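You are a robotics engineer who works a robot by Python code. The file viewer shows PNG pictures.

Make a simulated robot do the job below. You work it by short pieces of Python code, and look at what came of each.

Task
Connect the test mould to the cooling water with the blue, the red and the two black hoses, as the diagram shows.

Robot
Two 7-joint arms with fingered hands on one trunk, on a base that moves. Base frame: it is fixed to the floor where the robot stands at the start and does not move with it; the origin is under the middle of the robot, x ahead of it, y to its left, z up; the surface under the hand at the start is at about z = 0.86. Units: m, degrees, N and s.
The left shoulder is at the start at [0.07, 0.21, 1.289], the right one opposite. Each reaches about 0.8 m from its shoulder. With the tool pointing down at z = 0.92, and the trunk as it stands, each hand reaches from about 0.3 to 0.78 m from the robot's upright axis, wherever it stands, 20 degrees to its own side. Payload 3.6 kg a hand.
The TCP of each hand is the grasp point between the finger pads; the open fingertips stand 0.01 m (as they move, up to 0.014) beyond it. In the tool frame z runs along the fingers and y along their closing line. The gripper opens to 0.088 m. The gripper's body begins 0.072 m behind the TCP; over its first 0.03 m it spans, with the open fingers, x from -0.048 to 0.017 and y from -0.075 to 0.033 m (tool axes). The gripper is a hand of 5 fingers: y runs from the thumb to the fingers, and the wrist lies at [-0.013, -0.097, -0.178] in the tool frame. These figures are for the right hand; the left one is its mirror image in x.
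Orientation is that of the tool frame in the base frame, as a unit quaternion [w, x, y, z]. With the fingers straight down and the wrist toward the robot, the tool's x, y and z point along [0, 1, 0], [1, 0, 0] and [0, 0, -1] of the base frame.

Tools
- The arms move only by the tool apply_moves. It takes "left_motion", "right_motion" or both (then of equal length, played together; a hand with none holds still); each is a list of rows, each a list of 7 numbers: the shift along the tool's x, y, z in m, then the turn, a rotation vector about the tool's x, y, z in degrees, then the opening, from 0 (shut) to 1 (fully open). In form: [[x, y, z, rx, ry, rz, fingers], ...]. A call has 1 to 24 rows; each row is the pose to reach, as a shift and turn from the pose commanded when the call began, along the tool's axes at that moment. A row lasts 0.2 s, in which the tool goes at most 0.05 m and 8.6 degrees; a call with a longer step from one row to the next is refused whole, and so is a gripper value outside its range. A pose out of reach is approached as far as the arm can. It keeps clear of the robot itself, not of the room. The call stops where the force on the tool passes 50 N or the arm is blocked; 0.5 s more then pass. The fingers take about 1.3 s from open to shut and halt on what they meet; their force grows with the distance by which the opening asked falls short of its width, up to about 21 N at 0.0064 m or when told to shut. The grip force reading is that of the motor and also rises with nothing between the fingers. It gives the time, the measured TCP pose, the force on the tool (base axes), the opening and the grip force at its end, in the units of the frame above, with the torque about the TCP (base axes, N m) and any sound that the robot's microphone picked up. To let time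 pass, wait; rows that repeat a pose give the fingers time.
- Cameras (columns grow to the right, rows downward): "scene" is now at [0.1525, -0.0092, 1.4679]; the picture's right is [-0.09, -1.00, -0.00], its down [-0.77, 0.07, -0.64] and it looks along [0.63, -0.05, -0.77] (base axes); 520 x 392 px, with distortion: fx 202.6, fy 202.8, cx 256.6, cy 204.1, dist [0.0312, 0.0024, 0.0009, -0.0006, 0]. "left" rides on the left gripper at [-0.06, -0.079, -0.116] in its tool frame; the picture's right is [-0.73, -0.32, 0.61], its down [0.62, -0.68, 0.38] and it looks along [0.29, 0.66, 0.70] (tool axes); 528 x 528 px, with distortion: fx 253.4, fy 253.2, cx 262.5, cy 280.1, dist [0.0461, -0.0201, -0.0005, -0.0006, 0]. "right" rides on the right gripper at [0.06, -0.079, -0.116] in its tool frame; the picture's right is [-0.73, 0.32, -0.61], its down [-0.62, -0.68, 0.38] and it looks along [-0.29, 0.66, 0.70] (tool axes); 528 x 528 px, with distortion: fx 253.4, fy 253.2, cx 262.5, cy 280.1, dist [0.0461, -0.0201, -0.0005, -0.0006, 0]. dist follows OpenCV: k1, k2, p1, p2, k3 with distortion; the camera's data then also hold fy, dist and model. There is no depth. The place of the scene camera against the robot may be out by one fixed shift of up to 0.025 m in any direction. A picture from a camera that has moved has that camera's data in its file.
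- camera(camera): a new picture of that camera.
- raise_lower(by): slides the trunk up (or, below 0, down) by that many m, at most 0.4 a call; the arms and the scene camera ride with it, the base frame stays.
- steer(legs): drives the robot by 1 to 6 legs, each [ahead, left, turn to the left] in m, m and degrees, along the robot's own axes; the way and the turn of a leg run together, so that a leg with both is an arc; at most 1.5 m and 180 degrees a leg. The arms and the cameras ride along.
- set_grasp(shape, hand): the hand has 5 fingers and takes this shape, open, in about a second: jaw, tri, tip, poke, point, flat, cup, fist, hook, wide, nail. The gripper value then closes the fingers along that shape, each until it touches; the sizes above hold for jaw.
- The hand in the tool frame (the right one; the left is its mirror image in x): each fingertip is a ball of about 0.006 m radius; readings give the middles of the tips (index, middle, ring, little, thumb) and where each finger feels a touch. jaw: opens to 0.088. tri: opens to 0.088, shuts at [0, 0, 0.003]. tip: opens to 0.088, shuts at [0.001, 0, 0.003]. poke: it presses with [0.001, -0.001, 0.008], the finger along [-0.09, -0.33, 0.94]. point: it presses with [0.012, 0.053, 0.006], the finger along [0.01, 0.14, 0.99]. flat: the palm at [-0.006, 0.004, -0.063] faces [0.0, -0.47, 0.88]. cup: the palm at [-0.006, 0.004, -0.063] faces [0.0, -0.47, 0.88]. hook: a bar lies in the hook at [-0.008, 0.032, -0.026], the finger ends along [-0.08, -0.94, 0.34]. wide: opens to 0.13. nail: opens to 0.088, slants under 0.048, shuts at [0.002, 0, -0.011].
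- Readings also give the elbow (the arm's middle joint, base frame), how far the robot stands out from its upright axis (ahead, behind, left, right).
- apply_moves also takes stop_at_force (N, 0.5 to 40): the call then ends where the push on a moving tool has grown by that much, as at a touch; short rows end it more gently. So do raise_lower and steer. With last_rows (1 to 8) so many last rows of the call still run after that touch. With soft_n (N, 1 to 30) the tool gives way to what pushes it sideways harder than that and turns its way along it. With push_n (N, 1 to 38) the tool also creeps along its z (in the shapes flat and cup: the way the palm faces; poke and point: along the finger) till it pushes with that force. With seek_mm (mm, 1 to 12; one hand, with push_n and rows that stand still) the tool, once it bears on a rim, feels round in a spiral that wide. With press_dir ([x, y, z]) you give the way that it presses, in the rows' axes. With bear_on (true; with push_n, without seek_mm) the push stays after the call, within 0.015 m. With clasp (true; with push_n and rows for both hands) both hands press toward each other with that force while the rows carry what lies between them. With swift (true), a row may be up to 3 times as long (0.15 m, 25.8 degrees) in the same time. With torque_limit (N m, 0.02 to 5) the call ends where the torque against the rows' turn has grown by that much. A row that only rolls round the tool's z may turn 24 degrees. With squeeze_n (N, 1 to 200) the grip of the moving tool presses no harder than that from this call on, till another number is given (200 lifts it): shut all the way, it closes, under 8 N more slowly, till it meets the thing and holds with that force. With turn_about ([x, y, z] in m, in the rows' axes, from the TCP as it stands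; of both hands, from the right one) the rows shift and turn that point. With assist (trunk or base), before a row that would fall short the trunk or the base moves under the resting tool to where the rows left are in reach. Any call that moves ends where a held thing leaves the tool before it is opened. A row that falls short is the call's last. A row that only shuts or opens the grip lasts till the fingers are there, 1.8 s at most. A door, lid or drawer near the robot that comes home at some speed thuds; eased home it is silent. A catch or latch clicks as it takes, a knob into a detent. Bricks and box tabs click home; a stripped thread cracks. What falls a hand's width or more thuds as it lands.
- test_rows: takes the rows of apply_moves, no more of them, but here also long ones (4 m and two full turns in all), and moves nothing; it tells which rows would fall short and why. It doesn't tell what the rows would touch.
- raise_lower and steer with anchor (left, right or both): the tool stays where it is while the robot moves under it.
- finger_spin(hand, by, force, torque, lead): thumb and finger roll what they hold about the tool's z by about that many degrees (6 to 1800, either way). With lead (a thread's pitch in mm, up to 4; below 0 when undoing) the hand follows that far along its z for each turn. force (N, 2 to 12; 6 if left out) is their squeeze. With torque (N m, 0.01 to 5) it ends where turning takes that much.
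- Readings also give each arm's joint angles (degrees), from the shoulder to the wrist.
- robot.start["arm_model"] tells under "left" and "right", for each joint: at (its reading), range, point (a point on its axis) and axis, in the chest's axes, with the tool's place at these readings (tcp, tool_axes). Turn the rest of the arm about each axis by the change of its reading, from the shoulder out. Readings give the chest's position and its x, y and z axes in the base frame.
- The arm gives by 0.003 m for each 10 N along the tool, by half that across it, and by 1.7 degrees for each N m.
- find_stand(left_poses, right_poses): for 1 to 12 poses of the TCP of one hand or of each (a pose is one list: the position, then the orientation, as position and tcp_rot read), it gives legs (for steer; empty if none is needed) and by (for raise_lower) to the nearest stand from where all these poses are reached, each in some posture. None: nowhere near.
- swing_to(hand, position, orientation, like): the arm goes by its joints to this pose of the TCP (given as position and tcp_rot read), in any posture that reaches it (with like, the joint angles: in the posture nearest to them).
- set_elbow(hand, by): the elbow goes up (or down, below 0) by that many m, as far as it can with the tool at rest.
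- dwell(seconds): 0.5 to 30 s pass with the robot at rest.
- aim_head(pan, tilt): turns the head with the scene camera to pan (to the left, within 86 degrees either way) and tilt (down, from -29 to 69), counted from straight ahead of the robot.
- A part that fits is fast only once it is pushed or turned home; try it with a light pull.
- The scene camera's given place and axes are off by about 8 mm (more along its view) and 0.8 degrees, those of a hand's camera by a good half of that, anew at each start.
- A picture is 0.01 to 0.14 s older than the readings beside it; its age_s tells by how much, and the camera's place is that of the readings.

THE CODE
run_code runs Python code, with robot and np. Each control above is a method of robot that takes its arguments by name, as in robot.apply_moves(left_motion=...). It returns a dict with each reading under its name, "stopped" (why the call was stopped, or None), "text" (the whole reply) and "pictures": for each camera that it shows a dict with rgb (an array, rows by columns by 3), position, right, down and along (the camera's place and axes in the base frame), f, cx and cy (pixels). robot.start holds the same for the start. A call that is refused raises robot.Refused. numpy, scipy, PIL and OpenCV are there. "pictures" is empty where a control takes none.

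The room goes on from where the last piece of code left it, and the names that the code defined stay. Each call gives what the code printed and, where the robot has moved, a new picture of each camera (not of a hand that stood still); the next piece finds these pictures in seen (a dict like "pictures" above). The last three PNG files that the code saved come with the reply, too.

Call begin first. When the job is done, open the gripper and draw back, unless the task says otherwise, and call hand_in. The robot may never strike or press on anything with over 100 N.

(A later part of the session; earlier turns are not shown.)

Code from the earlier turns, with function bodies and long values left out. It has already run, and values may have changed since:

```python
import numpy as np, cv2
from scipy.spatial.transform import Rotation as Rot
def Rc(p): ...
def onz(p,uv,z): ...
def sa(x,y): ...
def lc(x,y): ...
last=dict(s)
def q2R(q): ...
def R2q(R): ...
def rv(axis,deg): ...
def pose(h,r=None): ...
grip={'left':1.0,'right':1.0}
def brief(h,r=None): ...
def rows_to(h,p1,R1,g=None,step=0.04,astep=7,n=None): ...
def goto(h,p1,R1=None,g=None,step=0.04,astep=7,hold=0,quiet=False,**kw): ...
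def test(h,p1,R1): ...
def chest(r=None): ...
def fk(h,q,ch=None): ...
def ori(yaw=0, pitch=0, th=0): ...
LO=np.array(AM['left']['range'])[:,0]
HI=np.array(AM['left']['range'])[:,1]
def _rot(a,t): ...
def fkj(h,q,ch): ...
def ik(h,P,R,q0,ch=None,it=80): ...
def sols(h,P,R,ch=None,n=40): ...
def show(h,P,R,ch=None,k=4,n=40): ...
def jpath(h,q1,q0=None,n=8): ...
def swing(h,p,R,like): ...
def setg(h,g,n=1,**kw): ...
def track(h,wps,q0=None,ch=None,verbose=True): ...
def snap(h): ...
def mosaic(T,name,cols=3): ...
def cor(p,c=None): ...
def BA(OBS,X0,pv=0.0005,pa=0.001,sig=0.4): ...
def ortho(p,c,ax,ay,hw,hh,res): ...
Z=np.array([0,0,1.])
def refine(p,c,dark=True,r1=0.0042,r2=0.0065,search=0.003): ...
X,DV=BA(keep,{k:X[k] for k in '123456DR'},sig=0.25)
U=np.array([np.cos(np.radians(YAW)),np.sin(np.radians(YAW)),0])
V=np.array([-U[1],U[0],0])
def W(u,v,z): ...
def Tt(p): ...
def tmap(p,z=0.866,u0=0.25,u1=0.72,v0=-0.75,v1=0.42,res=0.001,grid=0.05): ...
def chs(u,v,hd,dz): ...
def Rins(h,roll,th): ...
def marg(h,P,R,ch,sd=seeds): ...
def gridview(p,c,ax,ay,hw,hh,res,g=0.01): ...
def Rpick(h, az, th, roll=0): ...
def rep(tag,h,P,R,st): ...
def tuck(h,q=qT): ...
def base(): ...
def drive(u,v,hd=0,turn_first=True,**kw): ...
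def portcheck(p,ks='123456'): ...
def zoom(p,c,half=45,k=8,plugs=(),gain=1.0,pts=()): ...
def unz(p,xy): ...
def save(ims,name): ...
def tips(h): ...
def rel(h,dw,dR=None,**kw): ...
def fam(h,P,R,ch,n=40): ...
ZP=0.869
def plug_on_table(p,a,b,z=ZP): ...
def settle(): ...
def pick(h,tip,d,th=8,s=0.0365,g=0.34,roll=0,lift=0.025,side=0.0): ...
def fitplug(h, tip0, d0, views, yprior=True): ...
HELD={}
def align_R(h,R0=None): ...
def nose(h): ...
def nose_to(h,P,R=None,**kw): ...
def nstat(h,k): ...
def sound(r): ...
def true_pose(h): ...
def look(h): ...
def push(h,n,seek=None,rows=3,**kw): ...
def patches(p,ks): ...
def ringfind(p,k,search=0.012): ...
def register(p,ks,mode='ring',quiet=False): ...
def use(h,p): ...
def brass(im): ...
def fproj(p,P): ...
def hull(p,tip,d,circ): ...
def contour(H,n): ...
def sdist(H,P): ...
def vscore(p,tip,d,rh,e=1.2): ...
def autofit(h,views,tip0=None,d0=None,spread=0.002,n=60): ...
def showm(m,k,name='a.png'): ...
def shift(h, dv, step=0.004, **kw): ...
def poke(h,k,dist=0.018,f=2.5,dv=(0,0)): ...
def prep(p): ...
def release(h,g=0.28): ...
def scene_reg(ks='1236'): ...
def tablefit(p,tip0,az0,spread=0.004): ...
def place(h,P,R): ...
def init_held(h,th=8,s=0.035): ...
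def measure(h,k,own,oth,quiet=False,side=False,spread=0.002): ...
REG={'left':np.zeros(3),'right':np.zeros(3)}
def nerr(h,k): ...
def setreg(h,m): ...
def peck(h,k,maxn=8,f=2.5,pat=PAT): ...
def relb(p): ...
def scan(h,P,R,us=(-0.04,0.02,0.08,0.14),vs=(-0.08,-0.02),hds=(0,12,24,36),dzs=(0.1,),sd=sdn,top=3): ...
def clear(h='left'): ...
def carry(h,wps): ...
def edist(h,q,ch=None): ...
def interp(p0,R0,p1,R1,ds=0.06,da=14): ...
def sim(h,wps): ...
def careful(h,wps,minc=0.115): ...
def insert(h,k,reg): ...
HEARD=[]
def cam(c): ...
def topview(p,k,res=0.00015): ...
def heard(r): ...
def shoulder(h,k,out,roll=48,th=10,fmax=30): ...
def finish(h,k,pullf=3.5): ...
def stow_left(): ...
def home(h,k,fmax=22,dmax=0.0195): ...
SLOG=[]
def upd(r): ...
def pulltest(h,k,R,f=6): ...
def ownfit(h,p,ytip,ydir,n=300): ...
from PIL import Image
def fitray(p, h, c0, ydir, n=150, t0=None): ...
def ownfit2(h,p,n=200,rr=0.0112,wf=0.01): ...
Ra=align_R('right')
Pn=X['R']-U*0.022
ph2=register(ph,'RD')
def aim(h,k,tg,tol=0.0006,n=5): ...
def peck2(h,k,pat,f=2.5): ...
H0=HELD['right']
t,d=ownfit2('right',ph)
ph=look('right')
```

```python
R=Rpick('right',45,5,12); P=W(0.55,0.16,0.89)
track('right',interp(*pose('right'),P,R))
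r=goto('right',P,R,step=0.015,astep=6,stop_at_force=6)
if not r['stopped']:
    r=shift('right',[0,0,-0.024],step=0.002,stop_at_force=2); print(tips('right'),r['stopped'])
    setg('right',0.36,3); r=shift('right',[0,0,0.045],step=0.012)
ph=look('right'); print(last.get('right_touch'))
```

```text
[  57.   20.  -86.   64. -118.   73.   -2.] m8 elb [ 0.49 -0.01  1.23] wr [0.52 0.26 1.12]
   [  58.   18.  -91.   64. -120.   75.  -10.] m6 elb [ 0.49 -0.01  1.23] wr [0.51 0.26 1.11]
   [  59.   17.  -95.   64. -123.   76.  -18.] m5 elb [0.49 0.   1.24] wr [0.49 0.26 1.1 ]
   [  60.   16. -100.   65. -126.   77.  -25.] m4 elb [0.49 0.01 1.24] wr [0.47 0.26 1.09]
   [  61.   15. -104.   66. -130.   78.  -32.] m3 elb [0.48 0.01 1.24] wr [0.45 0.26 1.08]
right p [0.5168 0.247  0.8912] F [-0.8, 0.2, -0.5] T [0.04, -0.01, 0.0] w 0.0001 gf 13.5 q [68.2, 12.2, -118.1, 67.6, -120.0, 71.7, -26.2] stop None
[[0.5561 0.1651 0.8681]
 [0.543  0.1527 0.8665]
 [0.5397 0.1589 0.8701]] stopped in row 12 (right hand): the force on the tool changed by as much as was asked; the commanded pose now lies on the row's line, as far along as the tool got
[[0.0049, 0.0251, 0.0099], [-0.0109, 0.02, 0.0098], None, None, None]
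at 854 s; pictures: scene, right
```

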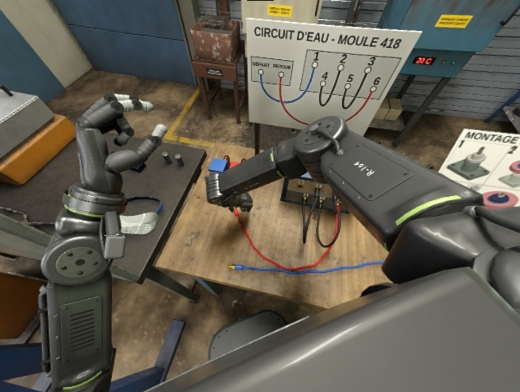

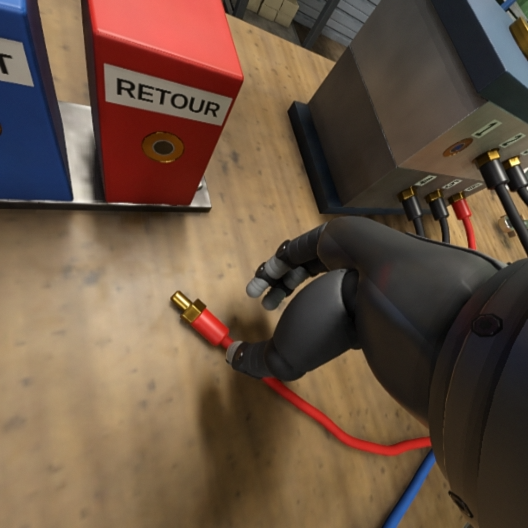

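```python
ph2=register(ph,'R'); REGn=ph2['position']-ph['position']; print(REG['right'],REGn)
a=onz(ph,[176,295],ZP); b=onz(ph,[224,340],ZP); az=np.degrees(np.arctan2((a-b)@V,(a-b)@U)); print(Tt(a),az)
tipT,dT=tablefit(ph,a,az,0.002)
azT=np.degrees(np.arctan2(dT@V,dT@U))
for th in (3,7):
    R=Rpick('right',azT,th); c=tipT-dT*0.035
    q=track('right',interp(*pose('right'),c,R))
save([zoom(ph,tipT-dT*0.02,45,8,[(tipT,dT)],1.3),zoom(ph2,X['R'],30,8,pts=[X['R']])],'a.png')
```

```text
reg right [-0.8 -0.2 -0.6] res px [0. 0.]
[-0.0008 -0.0003  0.0007] [-0.0007 -0.0004 -0.0006]
[0.5825 0.191  0.869 ] 34.76863074146296
table plug [0.5837 0.1925 0.869 ] az 35.4 score 0.42
   [  67.    5. -120.   58. -116.   77.  -26.] m4 elb [0.46 0.06 1.26] wr [0.44 0.29 1.08]
   [  61.   -6. -121.   35. -114.   79.  -31.] m2 elb [0.41 0.09 1.23] wr [0.44 0.31 1.05]
   [  68.    6. -120.   60. -118.   76.  -23.] m5 elb [0.47 0.06 1.26] wr [0.44 0.28 1.08]
   [  61.   -3. -122.   42. -117.   78.  -24.] m3 elb [0.42 0.08 1.23] wr [0.43 0.3  1.04]
at 854 s; pictures: a.png
```

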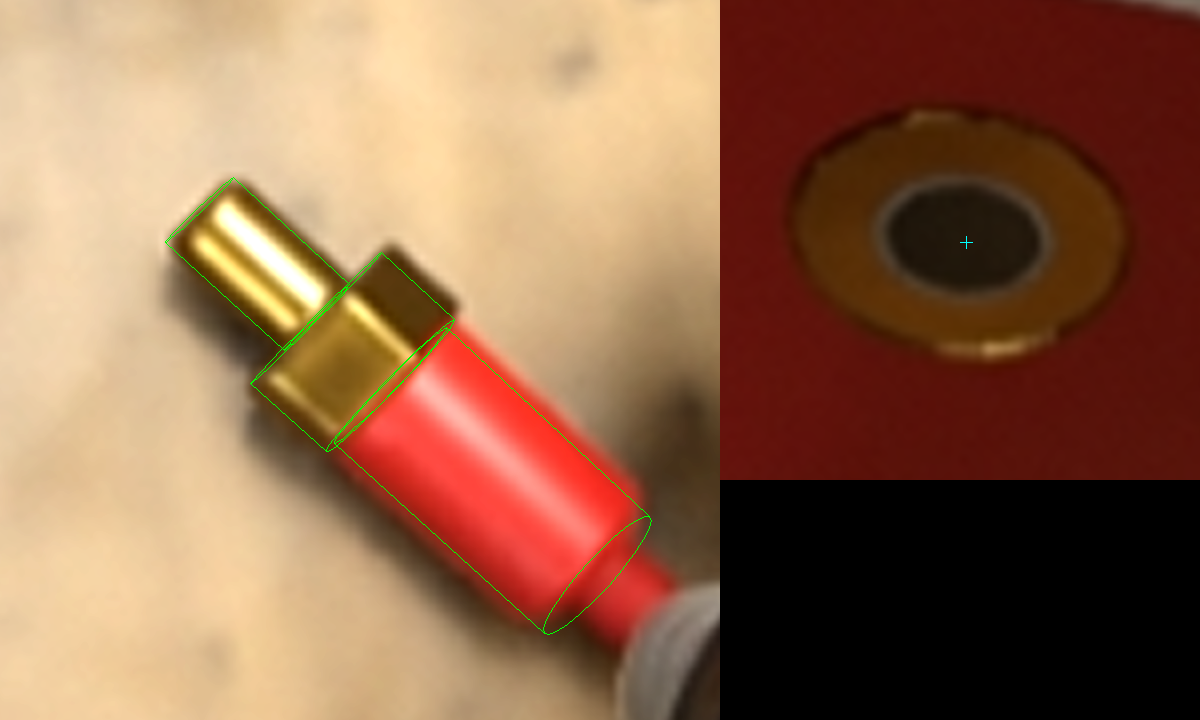

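```python
REG['right']=np.array([-0.0007,-0.0004,0.0])
def pick2(h,tip,d,th=4,s=0.0345,g=0.29,roll=5,sq=8):
    az=np.degrees(np.arctan2(d@V,d@U)); R=Rpick(h,az,th,roll)
    c=tip-d*s-R@np.array([0,-0.0005,0.003]); c0=c.copy(); c0[2]=0.897
    goto(h,c0,R,g=g,step=0.02,quiet=True); p=look(h)
    c0[2]=0.883; r=goto(h,c0,R,step=0.005,stop_at_force=4,quiet=True); p=look(h); e=Tt(c0-pose(h)[0]); print('off',np.round(e*1000,1),r['stopped'])
    if r['stopped']: return False
    r=shift(h,[e[0]*0.7,e[1]*0.7,-0.018],step=0.0012,stop_at_force=2.5); true_pose(h); print(tips(h),r.get(h+'_touch'))
    if pose(h)[0][2]>0.875: print('too high'); return False
    r=setg(h,0,2,squeeze_n=sq); p=true_pose(h); print('w',r[h+'_grip_width'],np.round(Tt(r[h+'_force']),1)); print(tips(h)); print(np.array(r[h+'_fingertips'])[[0,1,4]]*1000,r.get(h+'_touch'))
    return p
ph=pick2('right',tipT,dT)
if ph: 
    tp,tR=pose('right'); print('plug in tool (if unmoved)',tR.T@(tipT-tp),tR.T@dT)
    save([zoom(ph,tipT-dT*0.02,45,8,[(tipT,dT)],1.3)],'a.png')
```

```text
off [-0.5  0.9 -0. ] None
[[0.5727 0.1619 0.8674]
 [0.5614 0.1532 0.8668]
 [0.5439 0.1866 0.8713]] [None, [-0.0106, 0.0163, 0.0105], None, None, None]
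w 0.0125 [ 1.1 -0.4  0.1]
[[0.569  0.166  0.8673]
 [0.557  0.1593 0.8668]
 [0.5503 0.1815 0.8704]]
[[  7.1  12.    3. ]
 [ -6.6  10.5   2.6]
 [  1.1 -11.7   1.6]] [[0.0084, 0.0084, 0.0032], [-0.0081, 0.007, 0.0046], None, None, [0.0003, -0.0082, 0.0029]]
plug in tool (if unmoved) [ 0.0345 -0.0011  0.0044] [0.9974 0.0056 0.0714]
at 862 s; pictures: scene, right, a.png
```

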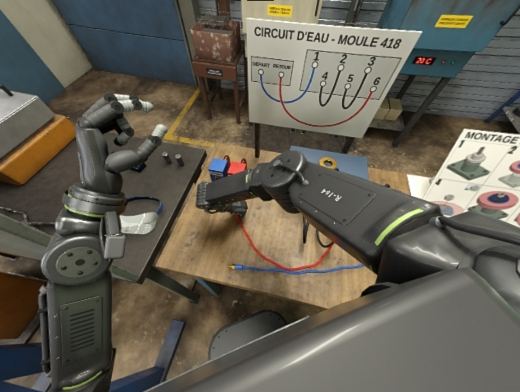

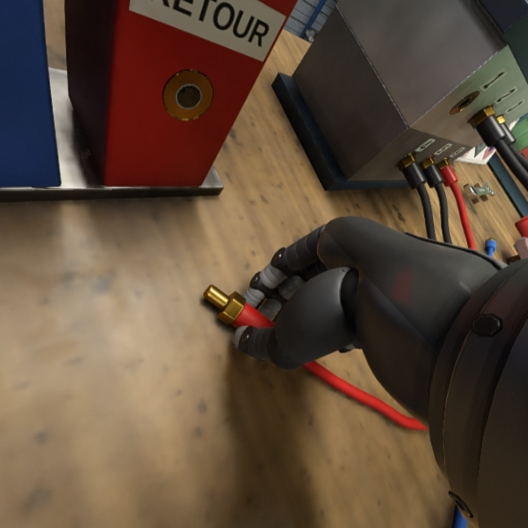

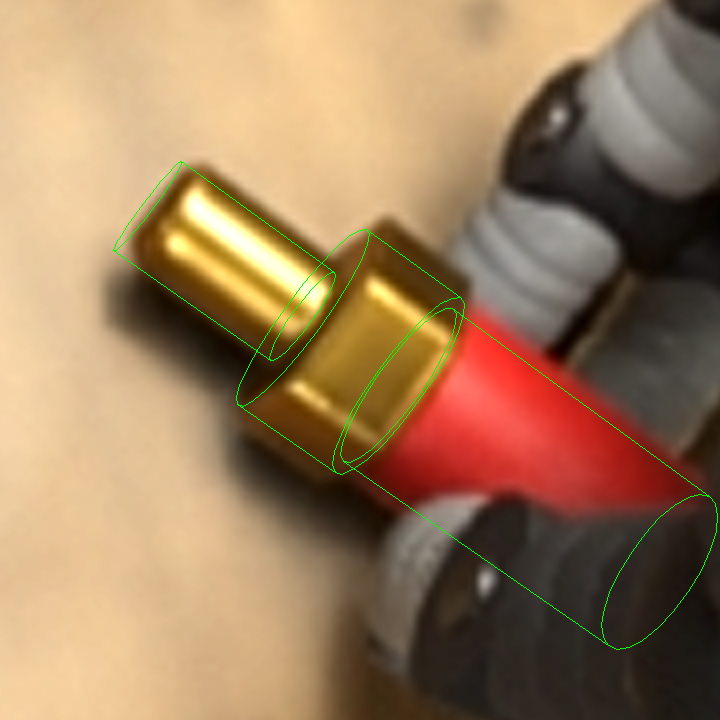

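```python
ph2=register(ph,'R'); 
HELD['right']=(np.array([0.0337,-0.0005,0.0044]),np.array([0.9974,0.0056,0.0714]))
t,d=ownfit2('right',ph,rr=0.0114,wf=0.002); H_tab=HELD['right']
r=shift('right',[0,0,0.025],step=0.006); r=setg('right',0,1,squeeze_n=12)
Ra=align_R('right',Rins('right',35,4)); Pn=X['R']-U*0.016-REG['right']
Rm=Rot.from_matrix([pose('right')[1],Ra]).mean().as_matrix()
goto('right',Pn-U*0.02-Ra@HELD['right'][0],Rm,step=0.015,astep=6,quiet=True)
r=nose_to('right',Pn,Ra,step=0.008,astep=6)
ph=look('right'); t,d=ownfit2('right',ph,rr=0.0114,wf=0.002); print(nerr('right','R')*1000,Tt(nose('right')[1])); print(np.array(last['right_fingertips'])[[0,1,4]]*1000,last.get('right_touch'))
save([zoom(ph,t-d*0.01,45,8,[(t,d)],1.3,pts=[X['R']-REG['right']])],'a.png')
```

```text
reg right [ 0.  -0.1  0.1] res px [ 0. -0.]
own2 0.39 [33.6  0.3  5. ] [0.998 0.02  0.055] tipdist [12.3 11.  11.4] tips x [ 7.1 -6.6  1.1]
right p [0.5632 0.2879 0.9324] F [0.6, -0.2, 0.3] T [0.01, 0.0, -0.05] w 0.0111 gf 11.6 q [69.5, 18.2, -106.4, 60.2, -100.8, 62.2, -8.1] stop None
own2 0.41 [33.3 -0.4  6.3] [0.994 0.023 0.103] tipdist [12.4 11.7 11.8] tips x [ 8.5 -7.8 -0.4]
[-15.9757   1.5645  -1.7884] [ 0.9985  0.0306 -0.0449]
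[[  8.5  11.4   2.8]
 [ -7.8  10.3   3. ]
 [ -0.4 -13.    2.3]] [[0.008, 0.0065, 0.0027], [-0.0079, 0.0069, 0.0032], None, None, [-0.0003, -0.0087, 0.0033]]
at 867 s; pictures: scene, right, a.png
```

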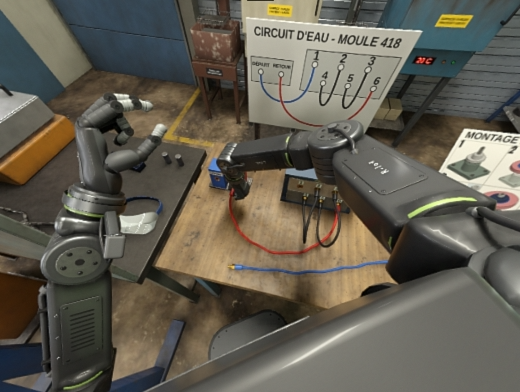

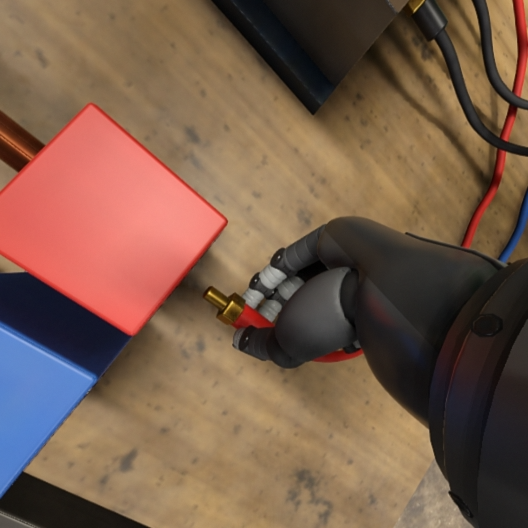

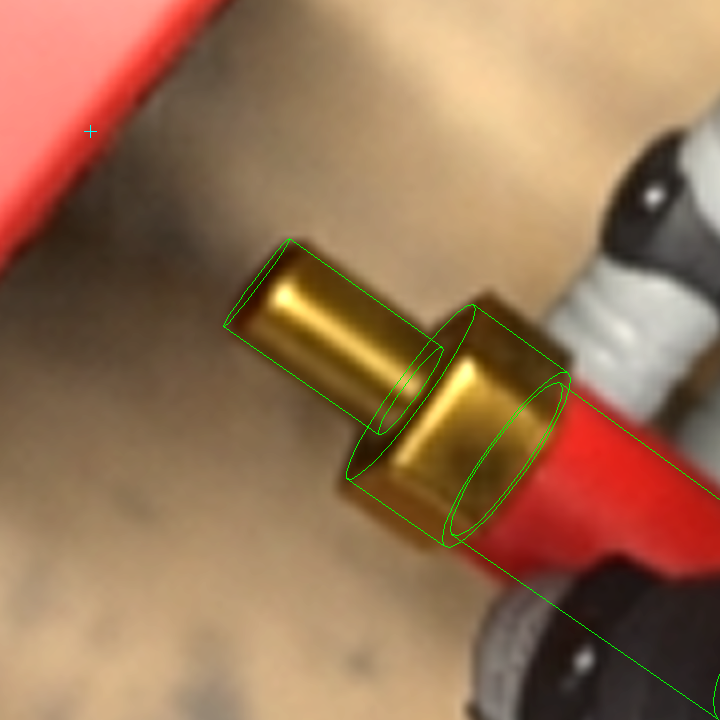

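```python
REG['right']=np.array([-0.0004,-0.0003,0.0])
d_=np.array([0.997,0.0,0.08]); HELD['right']=(np.array([0.0335,-0.0008,0.0054]),d_/np.linalg.norm(d_))
ok=peck2('right','R',[(0,0)],f=2.0); print(ok,np.array(last['right_fingertips'])[[0,1,4]]*1000)
ph=look('right'); t,d=nose('right')
save([zoom(ph,t-d*0.02,45,8,[(t,d)],1.3)],'a.png')
```

```text
peck (0, 0) from [-3.5  0.3 -1.4] -> [ 3.7 -0.1 -0.8] F [ 0.2 -0.4 -0.7] True
   on [ 3.7 -0.4 -0.7] F [-1.7 -1.  -0.3] True
False [[  7.4  11.2   2.9]
 [ -7.8  10.3   3. ]
 [ -0.2 -12.1   2.7]]
at 877 s; pictures: scene, right, a.png
```

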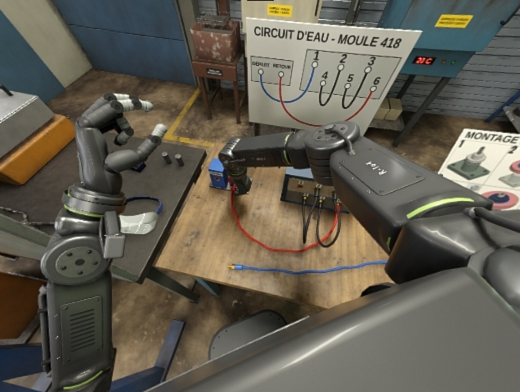

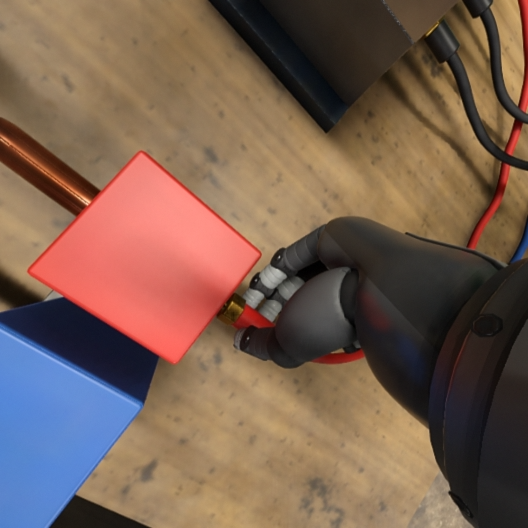

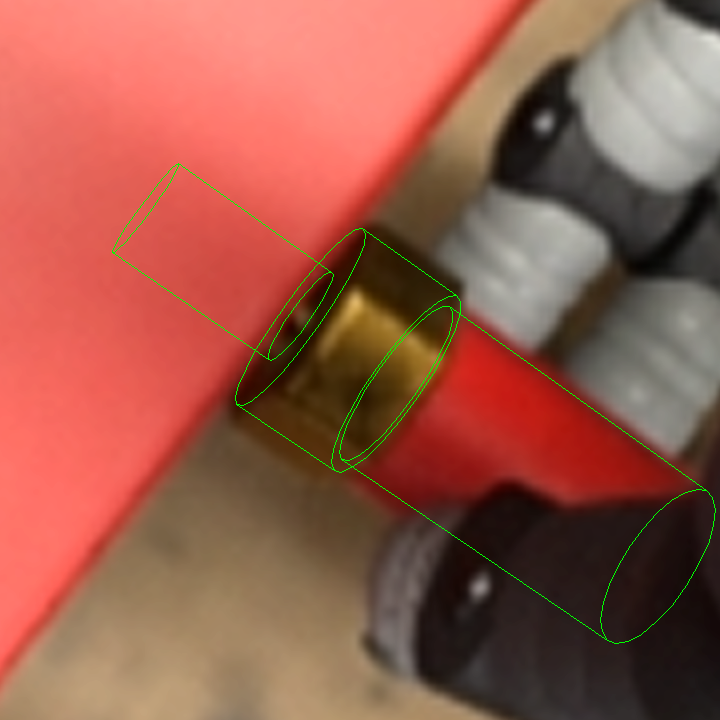

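```python
def creep(h,k,n=6,fmax=7,stepu=0.0012,gain=0.0004):
    for i in range(n):
        F=Tt(last[h+'_force']); lat=np.where(np.abs(F[1:])>0.7,np.clip(F[1:]*gain,-0.0008,0.0008),0)
        r=shift(h,[stepu,lat[0],lat[1]],step=0.0015); e=nerr(h,k); F=Tt(r[h+'_force']); s_=heard(r)
        print('  push',np.round(e*1000,1),'F',np.round(F,1),'T',np.round(Tt(r[h+'_torque']),2) if h+'_torque' in r else '','w',r[h+'_grip_width'],s_,r['stopped'] or '')
        if s_ or -F[0]>fmax or r['stopped']: break
    return e,F,s_
e,F,s_=creep('right','R',6,6)
ph=true_pose('right'); t,d=nose('right'); print(np.array(last['right_fingertips'])[[0,1,4]]*1000,last.get('right_touch'))
save([zoom(ph,t-d*0.02,45,8,[(t,d)],1.3)],'a.png')
```

```text
push [ 3.8 -0.5 -0.6] F [-3.  -0.3 -0.8] T  w 0.011 [] 
  push [ 4.9  0.9 -0.5] F [-4.5 -2.2 -1.6] T  w 0.011 [] 
  push [ 5.1 -0.4  0.5] F [-4.2 -1.7 -0.7] T  w 0.011 [] 
  push [ 7.8 -0.9 -0.2] F [-3.8 -0.3 -1.1] T  w 0.0109 [] 
  push [ 8.1 -0.9  0.1] F [-4.5 -0.9 -0.6] T  w 0.0106 [] 
  push [ 9.4 -0.9 -1.1] F [-7.4 -0.1  0.3] T  w 0.0106 [] 
[[  5.8   9.9   1.9]
 [ -7.8  10.3   3. ]
 [ -1.1 -12.3   1.7]] [[0.0077, 0.0072, 0.003], [-0.0077, 0.0067, 0.0027], None, None, [-0.0013, -0.0087, 0.0026]]
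at 881 s; pictures: scene, right, a.png
```

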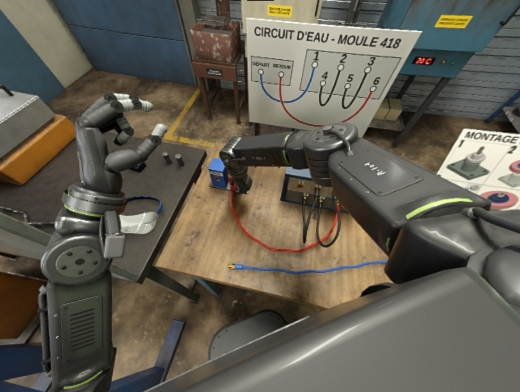

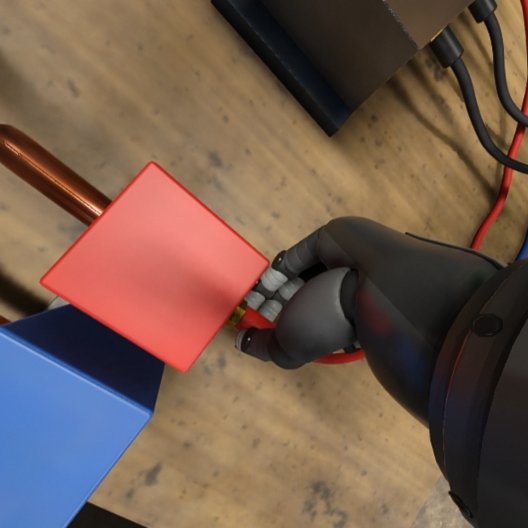

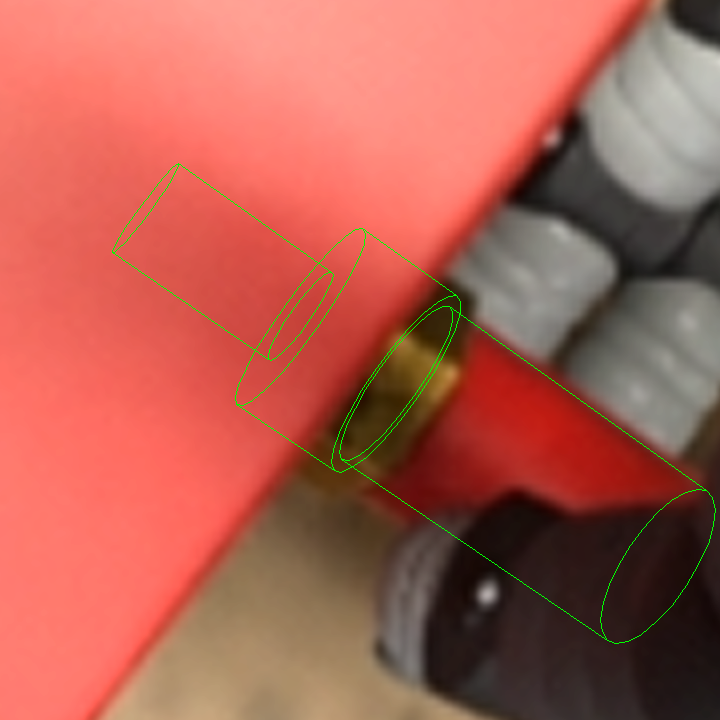

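```python
ok=home('right','R',fmax=24,dmax=0.021); print(ok)
print(np.array(last['right_fingertips'])[[0,1,4]]*1000,last.get('right_touch'))
```

```text
push [ 9.  -1.  -3.2] F [-9.5 -1.8  0.1] w 0.0088 [] 
  push [ 9.2 -1.1 -2.8] F [-12.9  -0.6  -0.1] w 0.0088 [] 
  push [12.  -1.2 -0.4] F [-17.3  -1.1  -0.4] w 0.0087 [] 
  push [12.1  0.2 -1.6] F [-19.4  -1.8  -2.7] w 0.0081 [] 
  push [11.8 -1.4 -2. ] F [-21.2  -1.4  -0.1] w 0.0086 [] 
  push [12.8 -2.3 -2.8] F [-24.7  -1.   -1.7] w 0.0087 [] 
False
[[  6.6  10.    2.2]
 [ -4.7   9.8   3.3]
 [ -3.1 -11.2   2.2]] [[0.008, 0.008, 0.0022], [-0.0047, 0.0064, 0.0026], None, None, [-0.0032, -0.0096, 0.0021]]
at 886 s; pictures: scene, right, left
```

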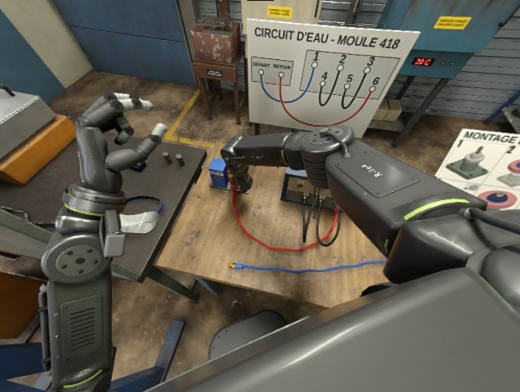

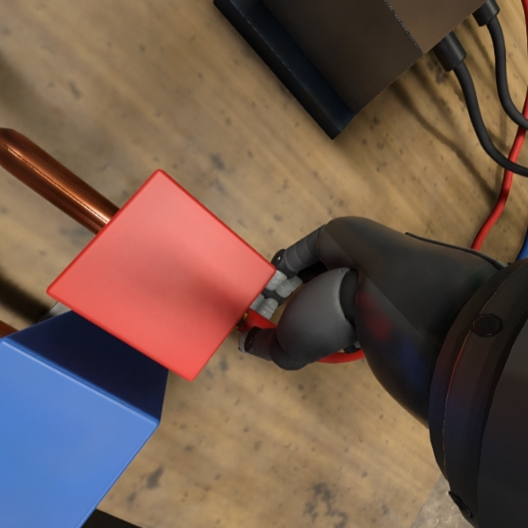

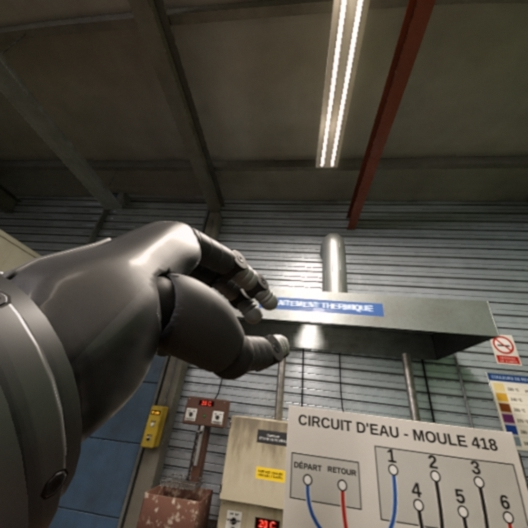

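```python
print([k for k in last if k.startswith('right')]); print(last['text'])
```

```text
['right_position', 'right_tcp_rot', 'right_force', 'right_ft_torque', 'right_grip_width', 'right_grip_force', 'right_shape', 'right_fingertips', 'right_joint angles', 'right_elbow', "right joints allow a turn about the tool's z of", 'right_mean force', 'right_touch', 'right hand out of reach, approached as far as the arm can']
t: 886.3
left_position: [0.3608, 0.2665, 1.374]
left_tcp_rot: [0.688, 0.456, 0.515, 0.231]
left_force: [-0.1, -0.3, -1.4]
left_ft_torque: [0.0, -0.03, 0.0]
left_grip_width: 0.0178
left_grip_force: 0.1
left_shape: tri
left_fingertips: [[-0.0073, 0.0135, 0.0038], [0.0067, 0.0147, 0.0024], [0.0209, -0.0063, -0.0464], [0.0297, -0.0071, -0.0522], [0.0003, -0.0162, 0.0023]]
left_joint angles: [2.6, 11.2, -19.9, 137.3, 62.3, -14.3, -1.1]
left_elbow: [-0.0323, 0.2502, 1.0881]
right_position: [0.5916, 0.2907, 0.9313]
right_tcp_rot: [-0.302, 0.95, 0.08, -0.004]
right_force: [-24.2, -5.0, -1.7]
right_ft_torque: [-0.03, 0.17, -0.17]
right_grip_width: 0.0087
right_grip_force: 20.8
right_shape: tri
right_fingertips: [[0.0066, 0.01, 0.0022], [-0.0047, 0.0098, 0.0033], [-0.0207, -0.004, -0.0551], [-0.0314, -0.0033, -0.0598], [-0.0031, -0.0112, 0.0022]]
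right_touch: [[0.008, 0.008, 0.0022], [-0.0047, 0.0064, 0.0026], -, -, [-0.0032, -0.0096, 0.0021]]
right_joint angles: [68.2, 15.5, -104.0, 48.2, -96.6, 62.4, -18.8]
right_elbow: [0.4996, 0.0223, 1.272]
right joints allow a turn about the tool's z of: [20.0, -70.0]
trunk travel left (down, up): [-0.926, 0.014]
robot x, y, heading: [0.066, -0.02, 42.1]
stands out: [0.664, 0.267, 0.325, 0.335]
chest position: [0.0566, -0.0171, 1.3899]
chest axes: [[0.7409, 0.6716, 0.0016], [-0.6716, 0.7409, -0.0023], [-0.0027, 0.0006, 1.0]]
head pan, tilt: [-19.9, 58.0]
stops so far: 1
at 886 s; pictures: none, as the robot has not moved
```

```python
e,F,s_=creep('right','R',4,29,stepu=0.0015,gain=0.0003)
ph=true_pose('right'); t,d=nose('right'); print(np.array(last['right_fingertips'])[[0,1,4]]*1000,last.get('right_touch'),SLOG[-3:])
save([zoom(ph,t-d*0.025,40,9,[(X['R']-REG['right']+U*0.014,U)],1.6)],'a.png')
```

```text
push [17.5 -2.1 -2.3] F [-18.6   0.5  -0.5] T  w 0.0085 [] 
  push [19.  -1.2 -2.6] F [-18.7   0.5   1.1] T  w 0.0085 [] 
  push [19.4 -2.4 -2.3] F [-20.1   0.3  -0.9] T  w 0.0085 [] 
  push [19.9 -2.1 -3.1] F [-23.9  -1.   -2.3] T  w 0.0085 [] 
[[  7.9   9.7   2.6]
 [ -4.7   9.8   3.3]
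 [ -9.2 -11.7   1. ]] [[0.0079, 0.0073, 0.0023], [-0.0055, 0.0071, 0.0014], None, None, [-0.0093, -0.0089, 0.0024]] []
at 889 s; pictures: scene, right, a.png
```

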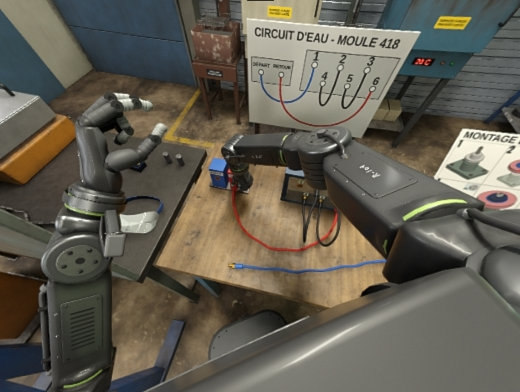

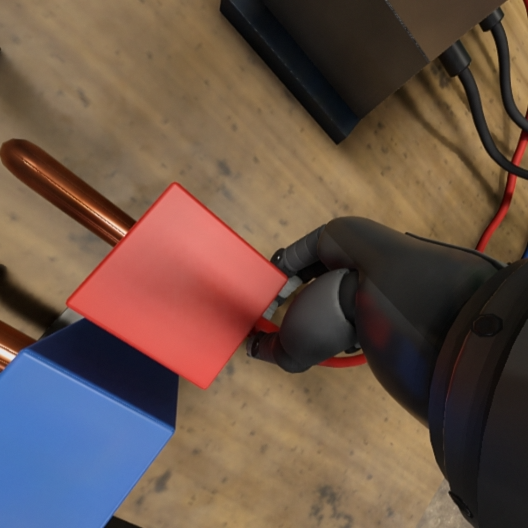

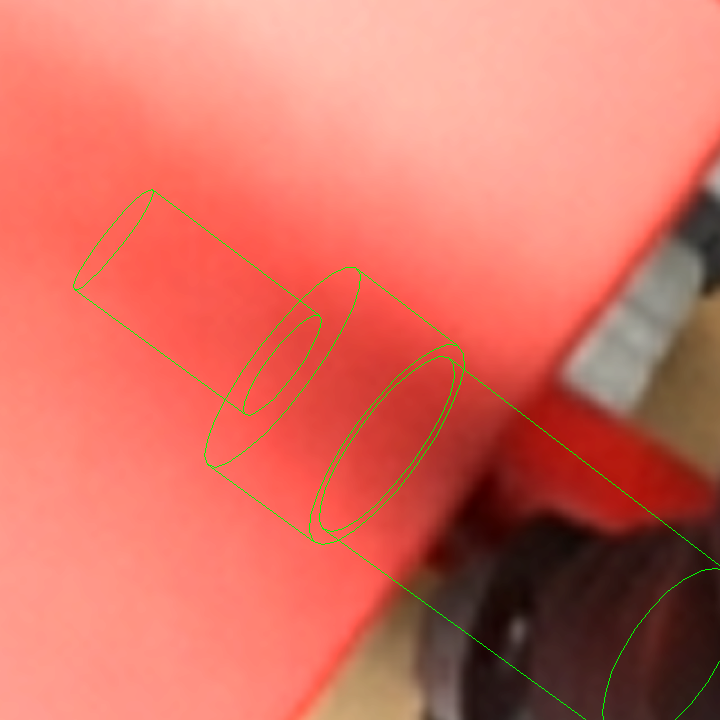

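```python
r=setg('right',0,1,squeeze_n=10); print(np.round(Tt(r['right_force']),1))
r=shift('right',[-0.004,0.001,0.001],step=0.002); print(np.round(Tt(r['right_force']),1))
r=setg('right',0.3,2); print(np.round(Tt(r['right_force']),1))
r=shift('right',Tt(-pose('right')[1][:,2]*0.03)+[-0.03,0,0.005],step=0.008,stop_at_force=6); print(r['stopped'])
ph=look('right')
save([zoom(ph,X['R']-U*0.015,45,8,[(X['R']-REG['right']+U*0.014,U)],1.5),topview(ph,'R')],'a.png')
```

```text
[-19.    0.4  -0.1]
[-14.1  -2.3  -0.1]
[-0.3 -0.  -0.1]
None
at 897 s; pictures: scene, right, left, a.png
```

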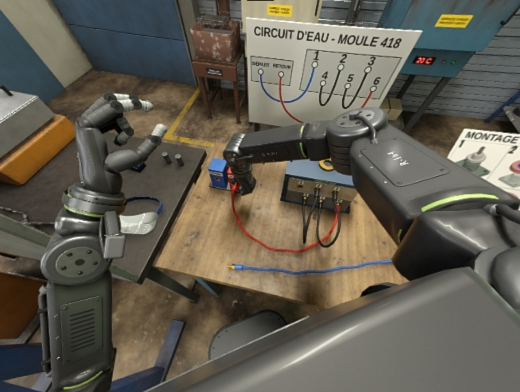

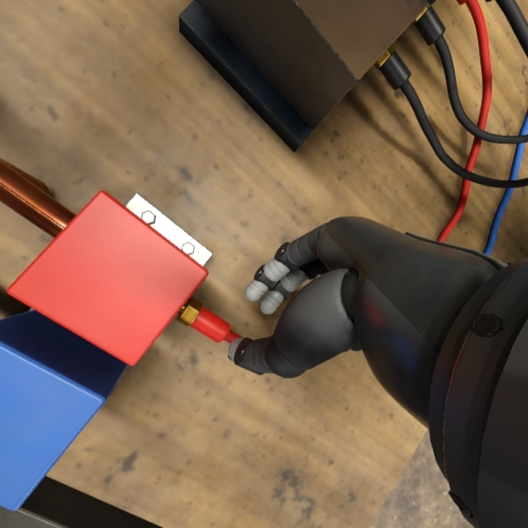

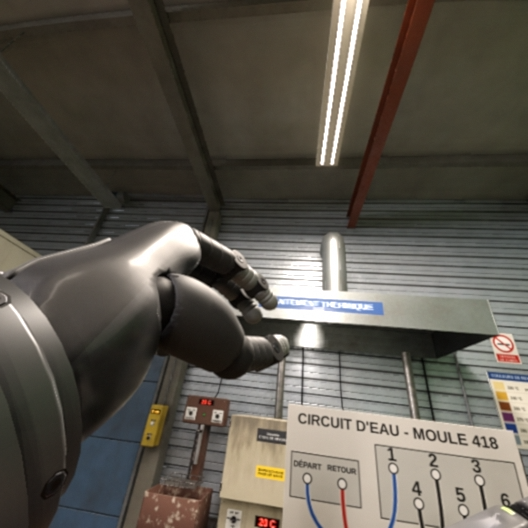

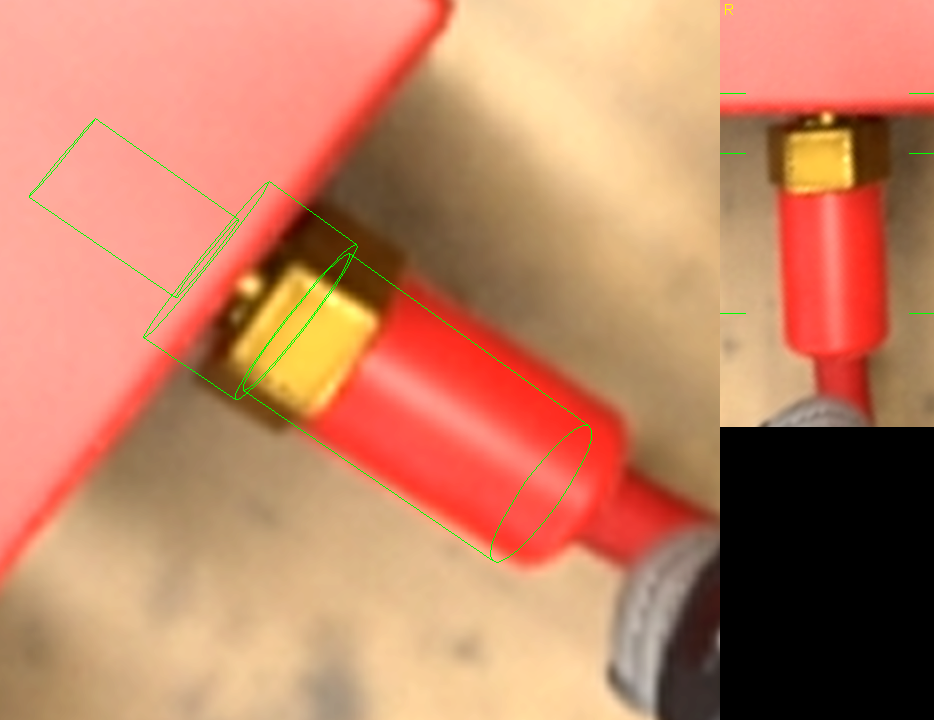

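```python
r=shift('right',[-0.01,-0.005,0.012],step=0.01)
upd(robot.set_grasp(shape='tip',hand='right')); grip['right']=1.0
setg('right',0.27,2)
def shoulder2(h,k,out,roll=40,th=8,fmax=32,dv=0.0,dz=-0.001,n=18):
    R=Rins(h,roll,th); P=X[k]-REG[h]-U*(0.033+out+0.009)-R@np.array([0,-0.0005,0.002])+Z*dz+V*dv
    goto(h,P-R[:,2]*0.025,R,step=0.012,quiet=True); look(h)
    r=goto(h,P,R,step=0.003,stop_at_force=4,quiet=True); look(h); e=Tt(P-pose(h)[0]); print('off',e*1000,r['stopped'])
    if np.linalg.norm(e[1:])>0.0012: shift(h,[0,e[1]*0.7,e[2]*0.7])
    r=setg(h,0,3,squeeze_n=15); print('grip',r[h+'_grip_width'],np.round(Tt(r[h+'_force']),1),r.get(h+'_touch'))
    return look(h)
def push2(h,fmax=32,dmax=0.02,n=18):
    p0=true_pose(h)['tool'][0]; HEARD.clear()
    for i in range(n):
        F=Tt(last[h+'_force']); lat=np.where(np.abs(F[1:])>1.2,np.clip(F[1:]*0.00025,-0.001,0.001),0)
        r=shift(h,[0.002,lat[0],lat[1]],step=0.001); p=true_pose(h)['tool'][0]; s_=heard(r); F=Tt(r[h+'_force'])
        print('  push',np.round(Tt(p-p0)*1000,1),'F',np.round(F,1),'T',np.round(Tt(r[h+'_ft_torque']),2),'w',r[h+'_grip_width'],s_,r['stopped'] or '')
        if s_: return True
        if r['stopped'] or -F[0]>fmax or Tt(p-p0)[0]>dmax: return False
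    return False
ph=shoulder2('right','R',0.005,dv=-0.0015)
save([zoom(ph,X['R']-U*0.03,50,8,[(X['R']-REG['right']+U*0.014,U)],1.5)],'a.png')
```

```text
off [-2.2723  1.6682  0.1907] None
grip 0.0 [-0.5 -0.2  2.5] None
at 908 s; pictures: scene, right, a.png
```

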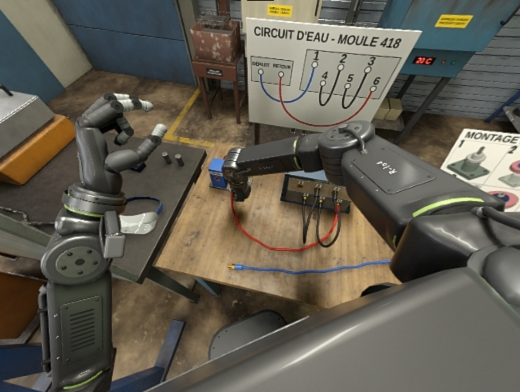

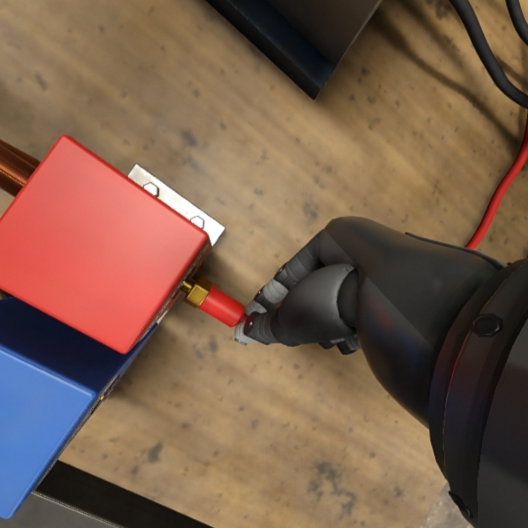

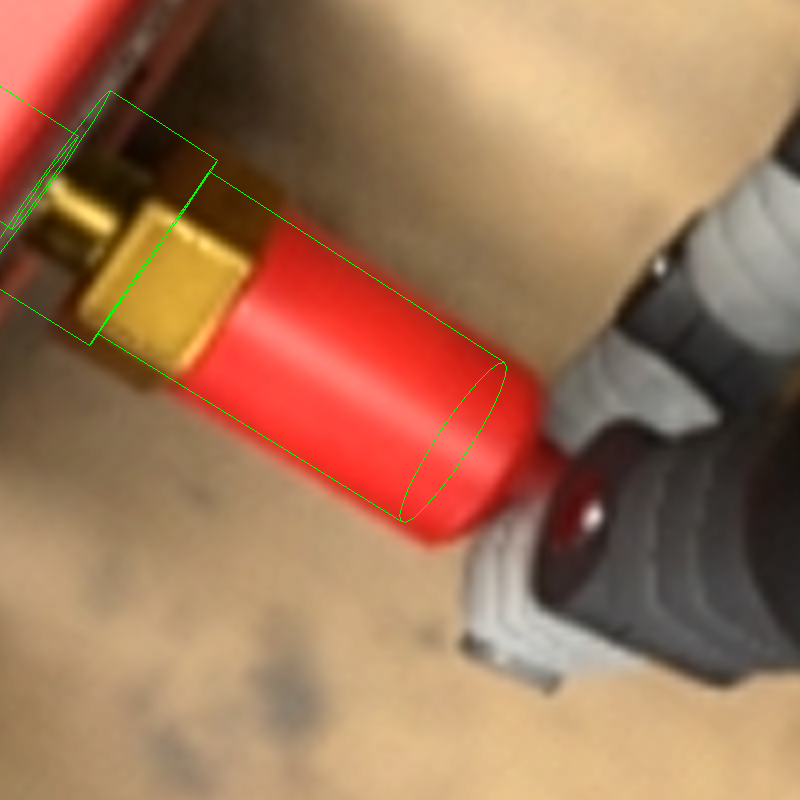

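```python
print(last['text']); print(np.round((tips('right')-Tt(X['R']-REG['right']))*1000,1))
Image.fromarray(cv2.convertScaleAbs(cv2.resize(ph['rgb'][230:400,170:400],None,fx=6,fy=6,interpolation=cv2.INTER_CUBIC),alpha=1.8)).save('a.png')
```

```text
t: 907.6
left_position: [0.3648, 0.2672, 1.3748]
left_tcp_rot: [0.687, 0.456, 0.517, 0.231]
left_force: [0.5, 0.0, 0.3]
left_mean force: [0.15, 0.3, 0.05]
left_ft_torque: [-0.01, 0.01, 0.01]
left_grip_width: 0.0178
left_grip_force: 0.1
left_shape: tri
left_fingertips: [[-0.0073, 0.0135, 0.0038], [0.0067, 0.0147, 0.0024], [0.0209, -0.0063, -0.0464], [0.0297, -0.0071, -0.0522], [0.0003, -0.0162, 0.0023]]
left_joint angles: [2.4, 11.1, -19.9, 137.6, 62.2, -14.4, -1.1]
left_elbow: [-0.0305, 0.2485, 1.0868]
right_position: [0.5659, 0.2864, 0.9317]
right_tcp_rot: [-0.345, 0.936, 0.052, 0.04]
right_force: [-0.6, -0.5, 1.2]
right_mean force: [0.18, -0.34, 2.54]
right_ft_torque: [0.04, 0.01, -0.04]
right_grip_width: 0.0
right_grip_force: 15.3
right_shape: tip
right_fingertips: [[0.0009, 0.0091, 0.0049], [-0.0077, -0.0031, -0.0471], [-0.0212, -0.0062, -0.0534], [-0.0298, -0.0066, -0.0565], [-0.0006, -0.0079, 0.0042]]
right_joint angles: [68.8, 21.9, -106.2, 66.8, -107.8, 57.1, 2.4]
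right_elbow: [0.5149, -0.0098, 1.2772]
trunk travel left (down, up): [-0.926, 0.014]
robot x, y, heading: [0.0661, -0.0199, 42.1]
stands out: [0.621, 0.267, 0.322, 0.374]
chest position: [0.0636, -0.0171, 1.3905]
chest axes: [[0.7409, 0.6716, -0.002], [-0.6716, 0.7409, 0.0001], [0.0015, 0.0013, 1.0]]
head pan, tilt: [-19.9, 58.0]
stops so far: 1
[[-46.2  -7.5 -10.2]
 [-62.2 -30.5  36.1]
 [-47.8   5.2   1.1]]
at 908 s; pictures: a.png
```

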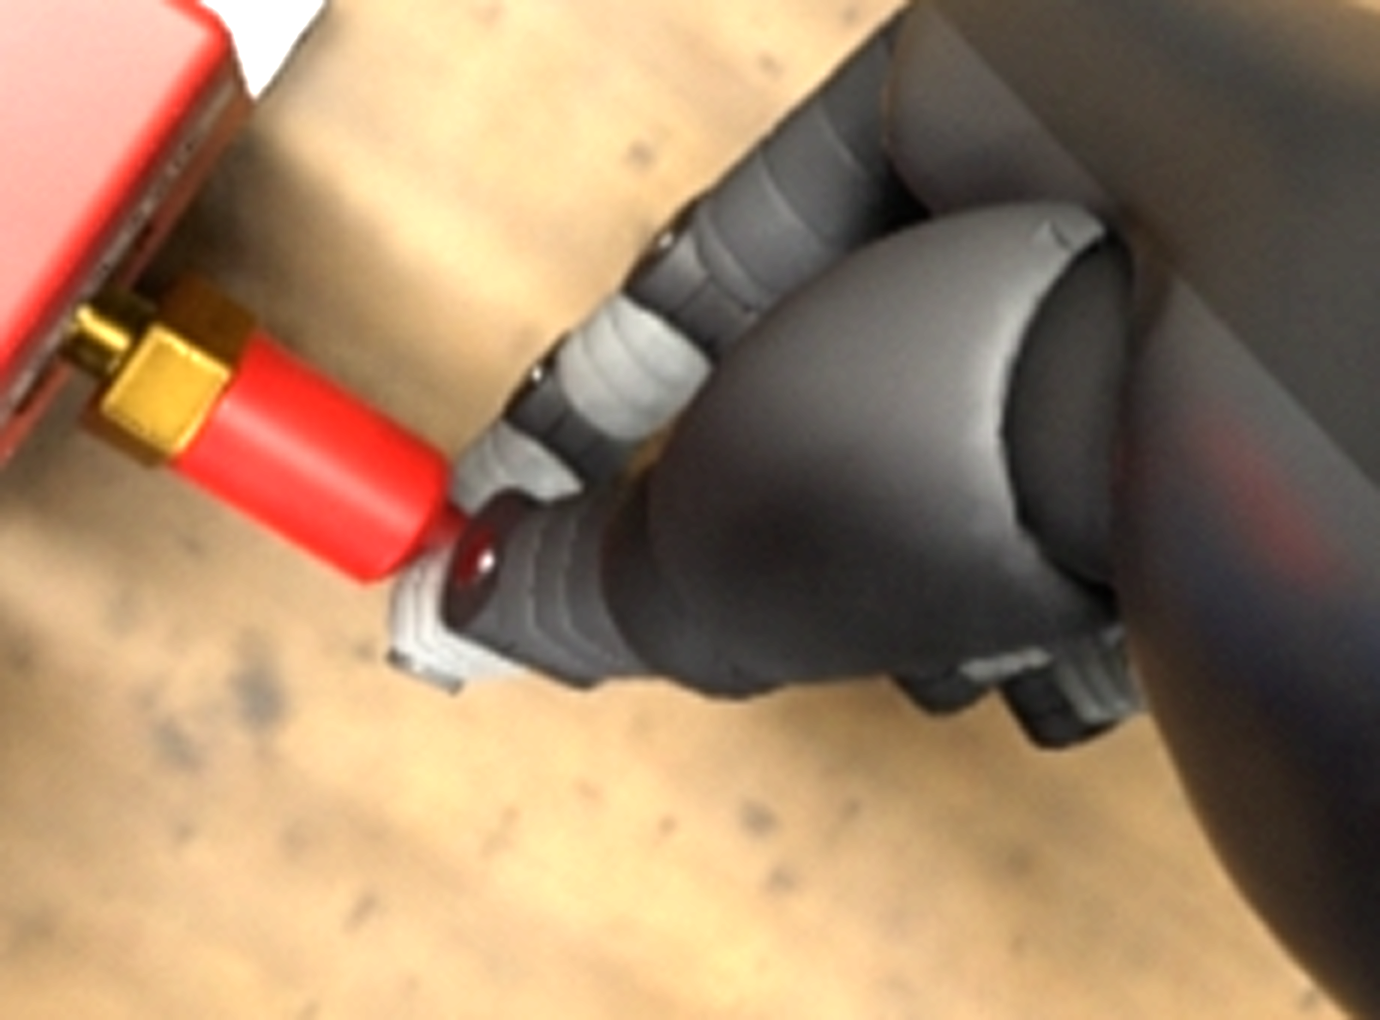

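```python
r=shift('right',[0,0,0.0025],step=0.001); print(np.round(Tt(r['right_force']),1))
ok=push2('right',fmax=32,dmax=0.02); print(ok)
ph=true_pose('right'); print(np.round((tips('right')-Tt(X['R']-REG['right']))*1000,1))
save([zoom(ph,X['R']-U*0.025,45,8,[(X['R']-REG['right']+U*0.014,U)],1.5)],'a.png')
```

```text
[ 0.3  0.4 -0.2]
  push [0.5 0.2 0.1] F [-3.1  0.   0.7] T [0.01 0.01 0.01] w 0.0 [] 
  push [ 0.2 -0.6 -1.9] F [-6.5 -0.8  0.3] T [0.01 0.06 0.03] w 0.0 [] 
  push [ 1.6  0.8 -0.9] F [-9.2 -0.3  0.3] T [0.   0.07 0.01] w 0.0 [] 
  push [ 2.4  0.7 -1.9] F [-12.8  -0.9   0.9] T [-0.02  0.08  0.06] w 0.0 [] 
  push [ 2.8  0.8 -1.8] F [-16.8   0.2   0.3] T [0.03 0.13 0.06] w 0.0 [] 
  push [ 4.   0.8 -1.1] F [-17.1  -0.2   0.7] T [0.   0.09 0.08] w 0.0 [] 
  push [4.4 1.9 0.2] F [-20.3  -1.    0.9] T [-0.    0.16  0.03] w 0.0 [] 
  push [ 5.   2.2 -0.6] F [-21.   -0.6   1.8] T [0.02 0.16 0.04] w 0.0 [] 
   SOUND 915.7 ['heard: snap']
  push [ 8.   0.6 -0.4] F [-18.1   0.3   2. ] T [-0.02  0.12  0.02] w 0.0 ['heard: snap'] 
True
[[-37.9  -8.7  -6.2]
 [-52.6 -32.8  43.3]
 [-40.3   2.4   4. ]]
at 916 s; pictures: scene, right, left, a.png
```

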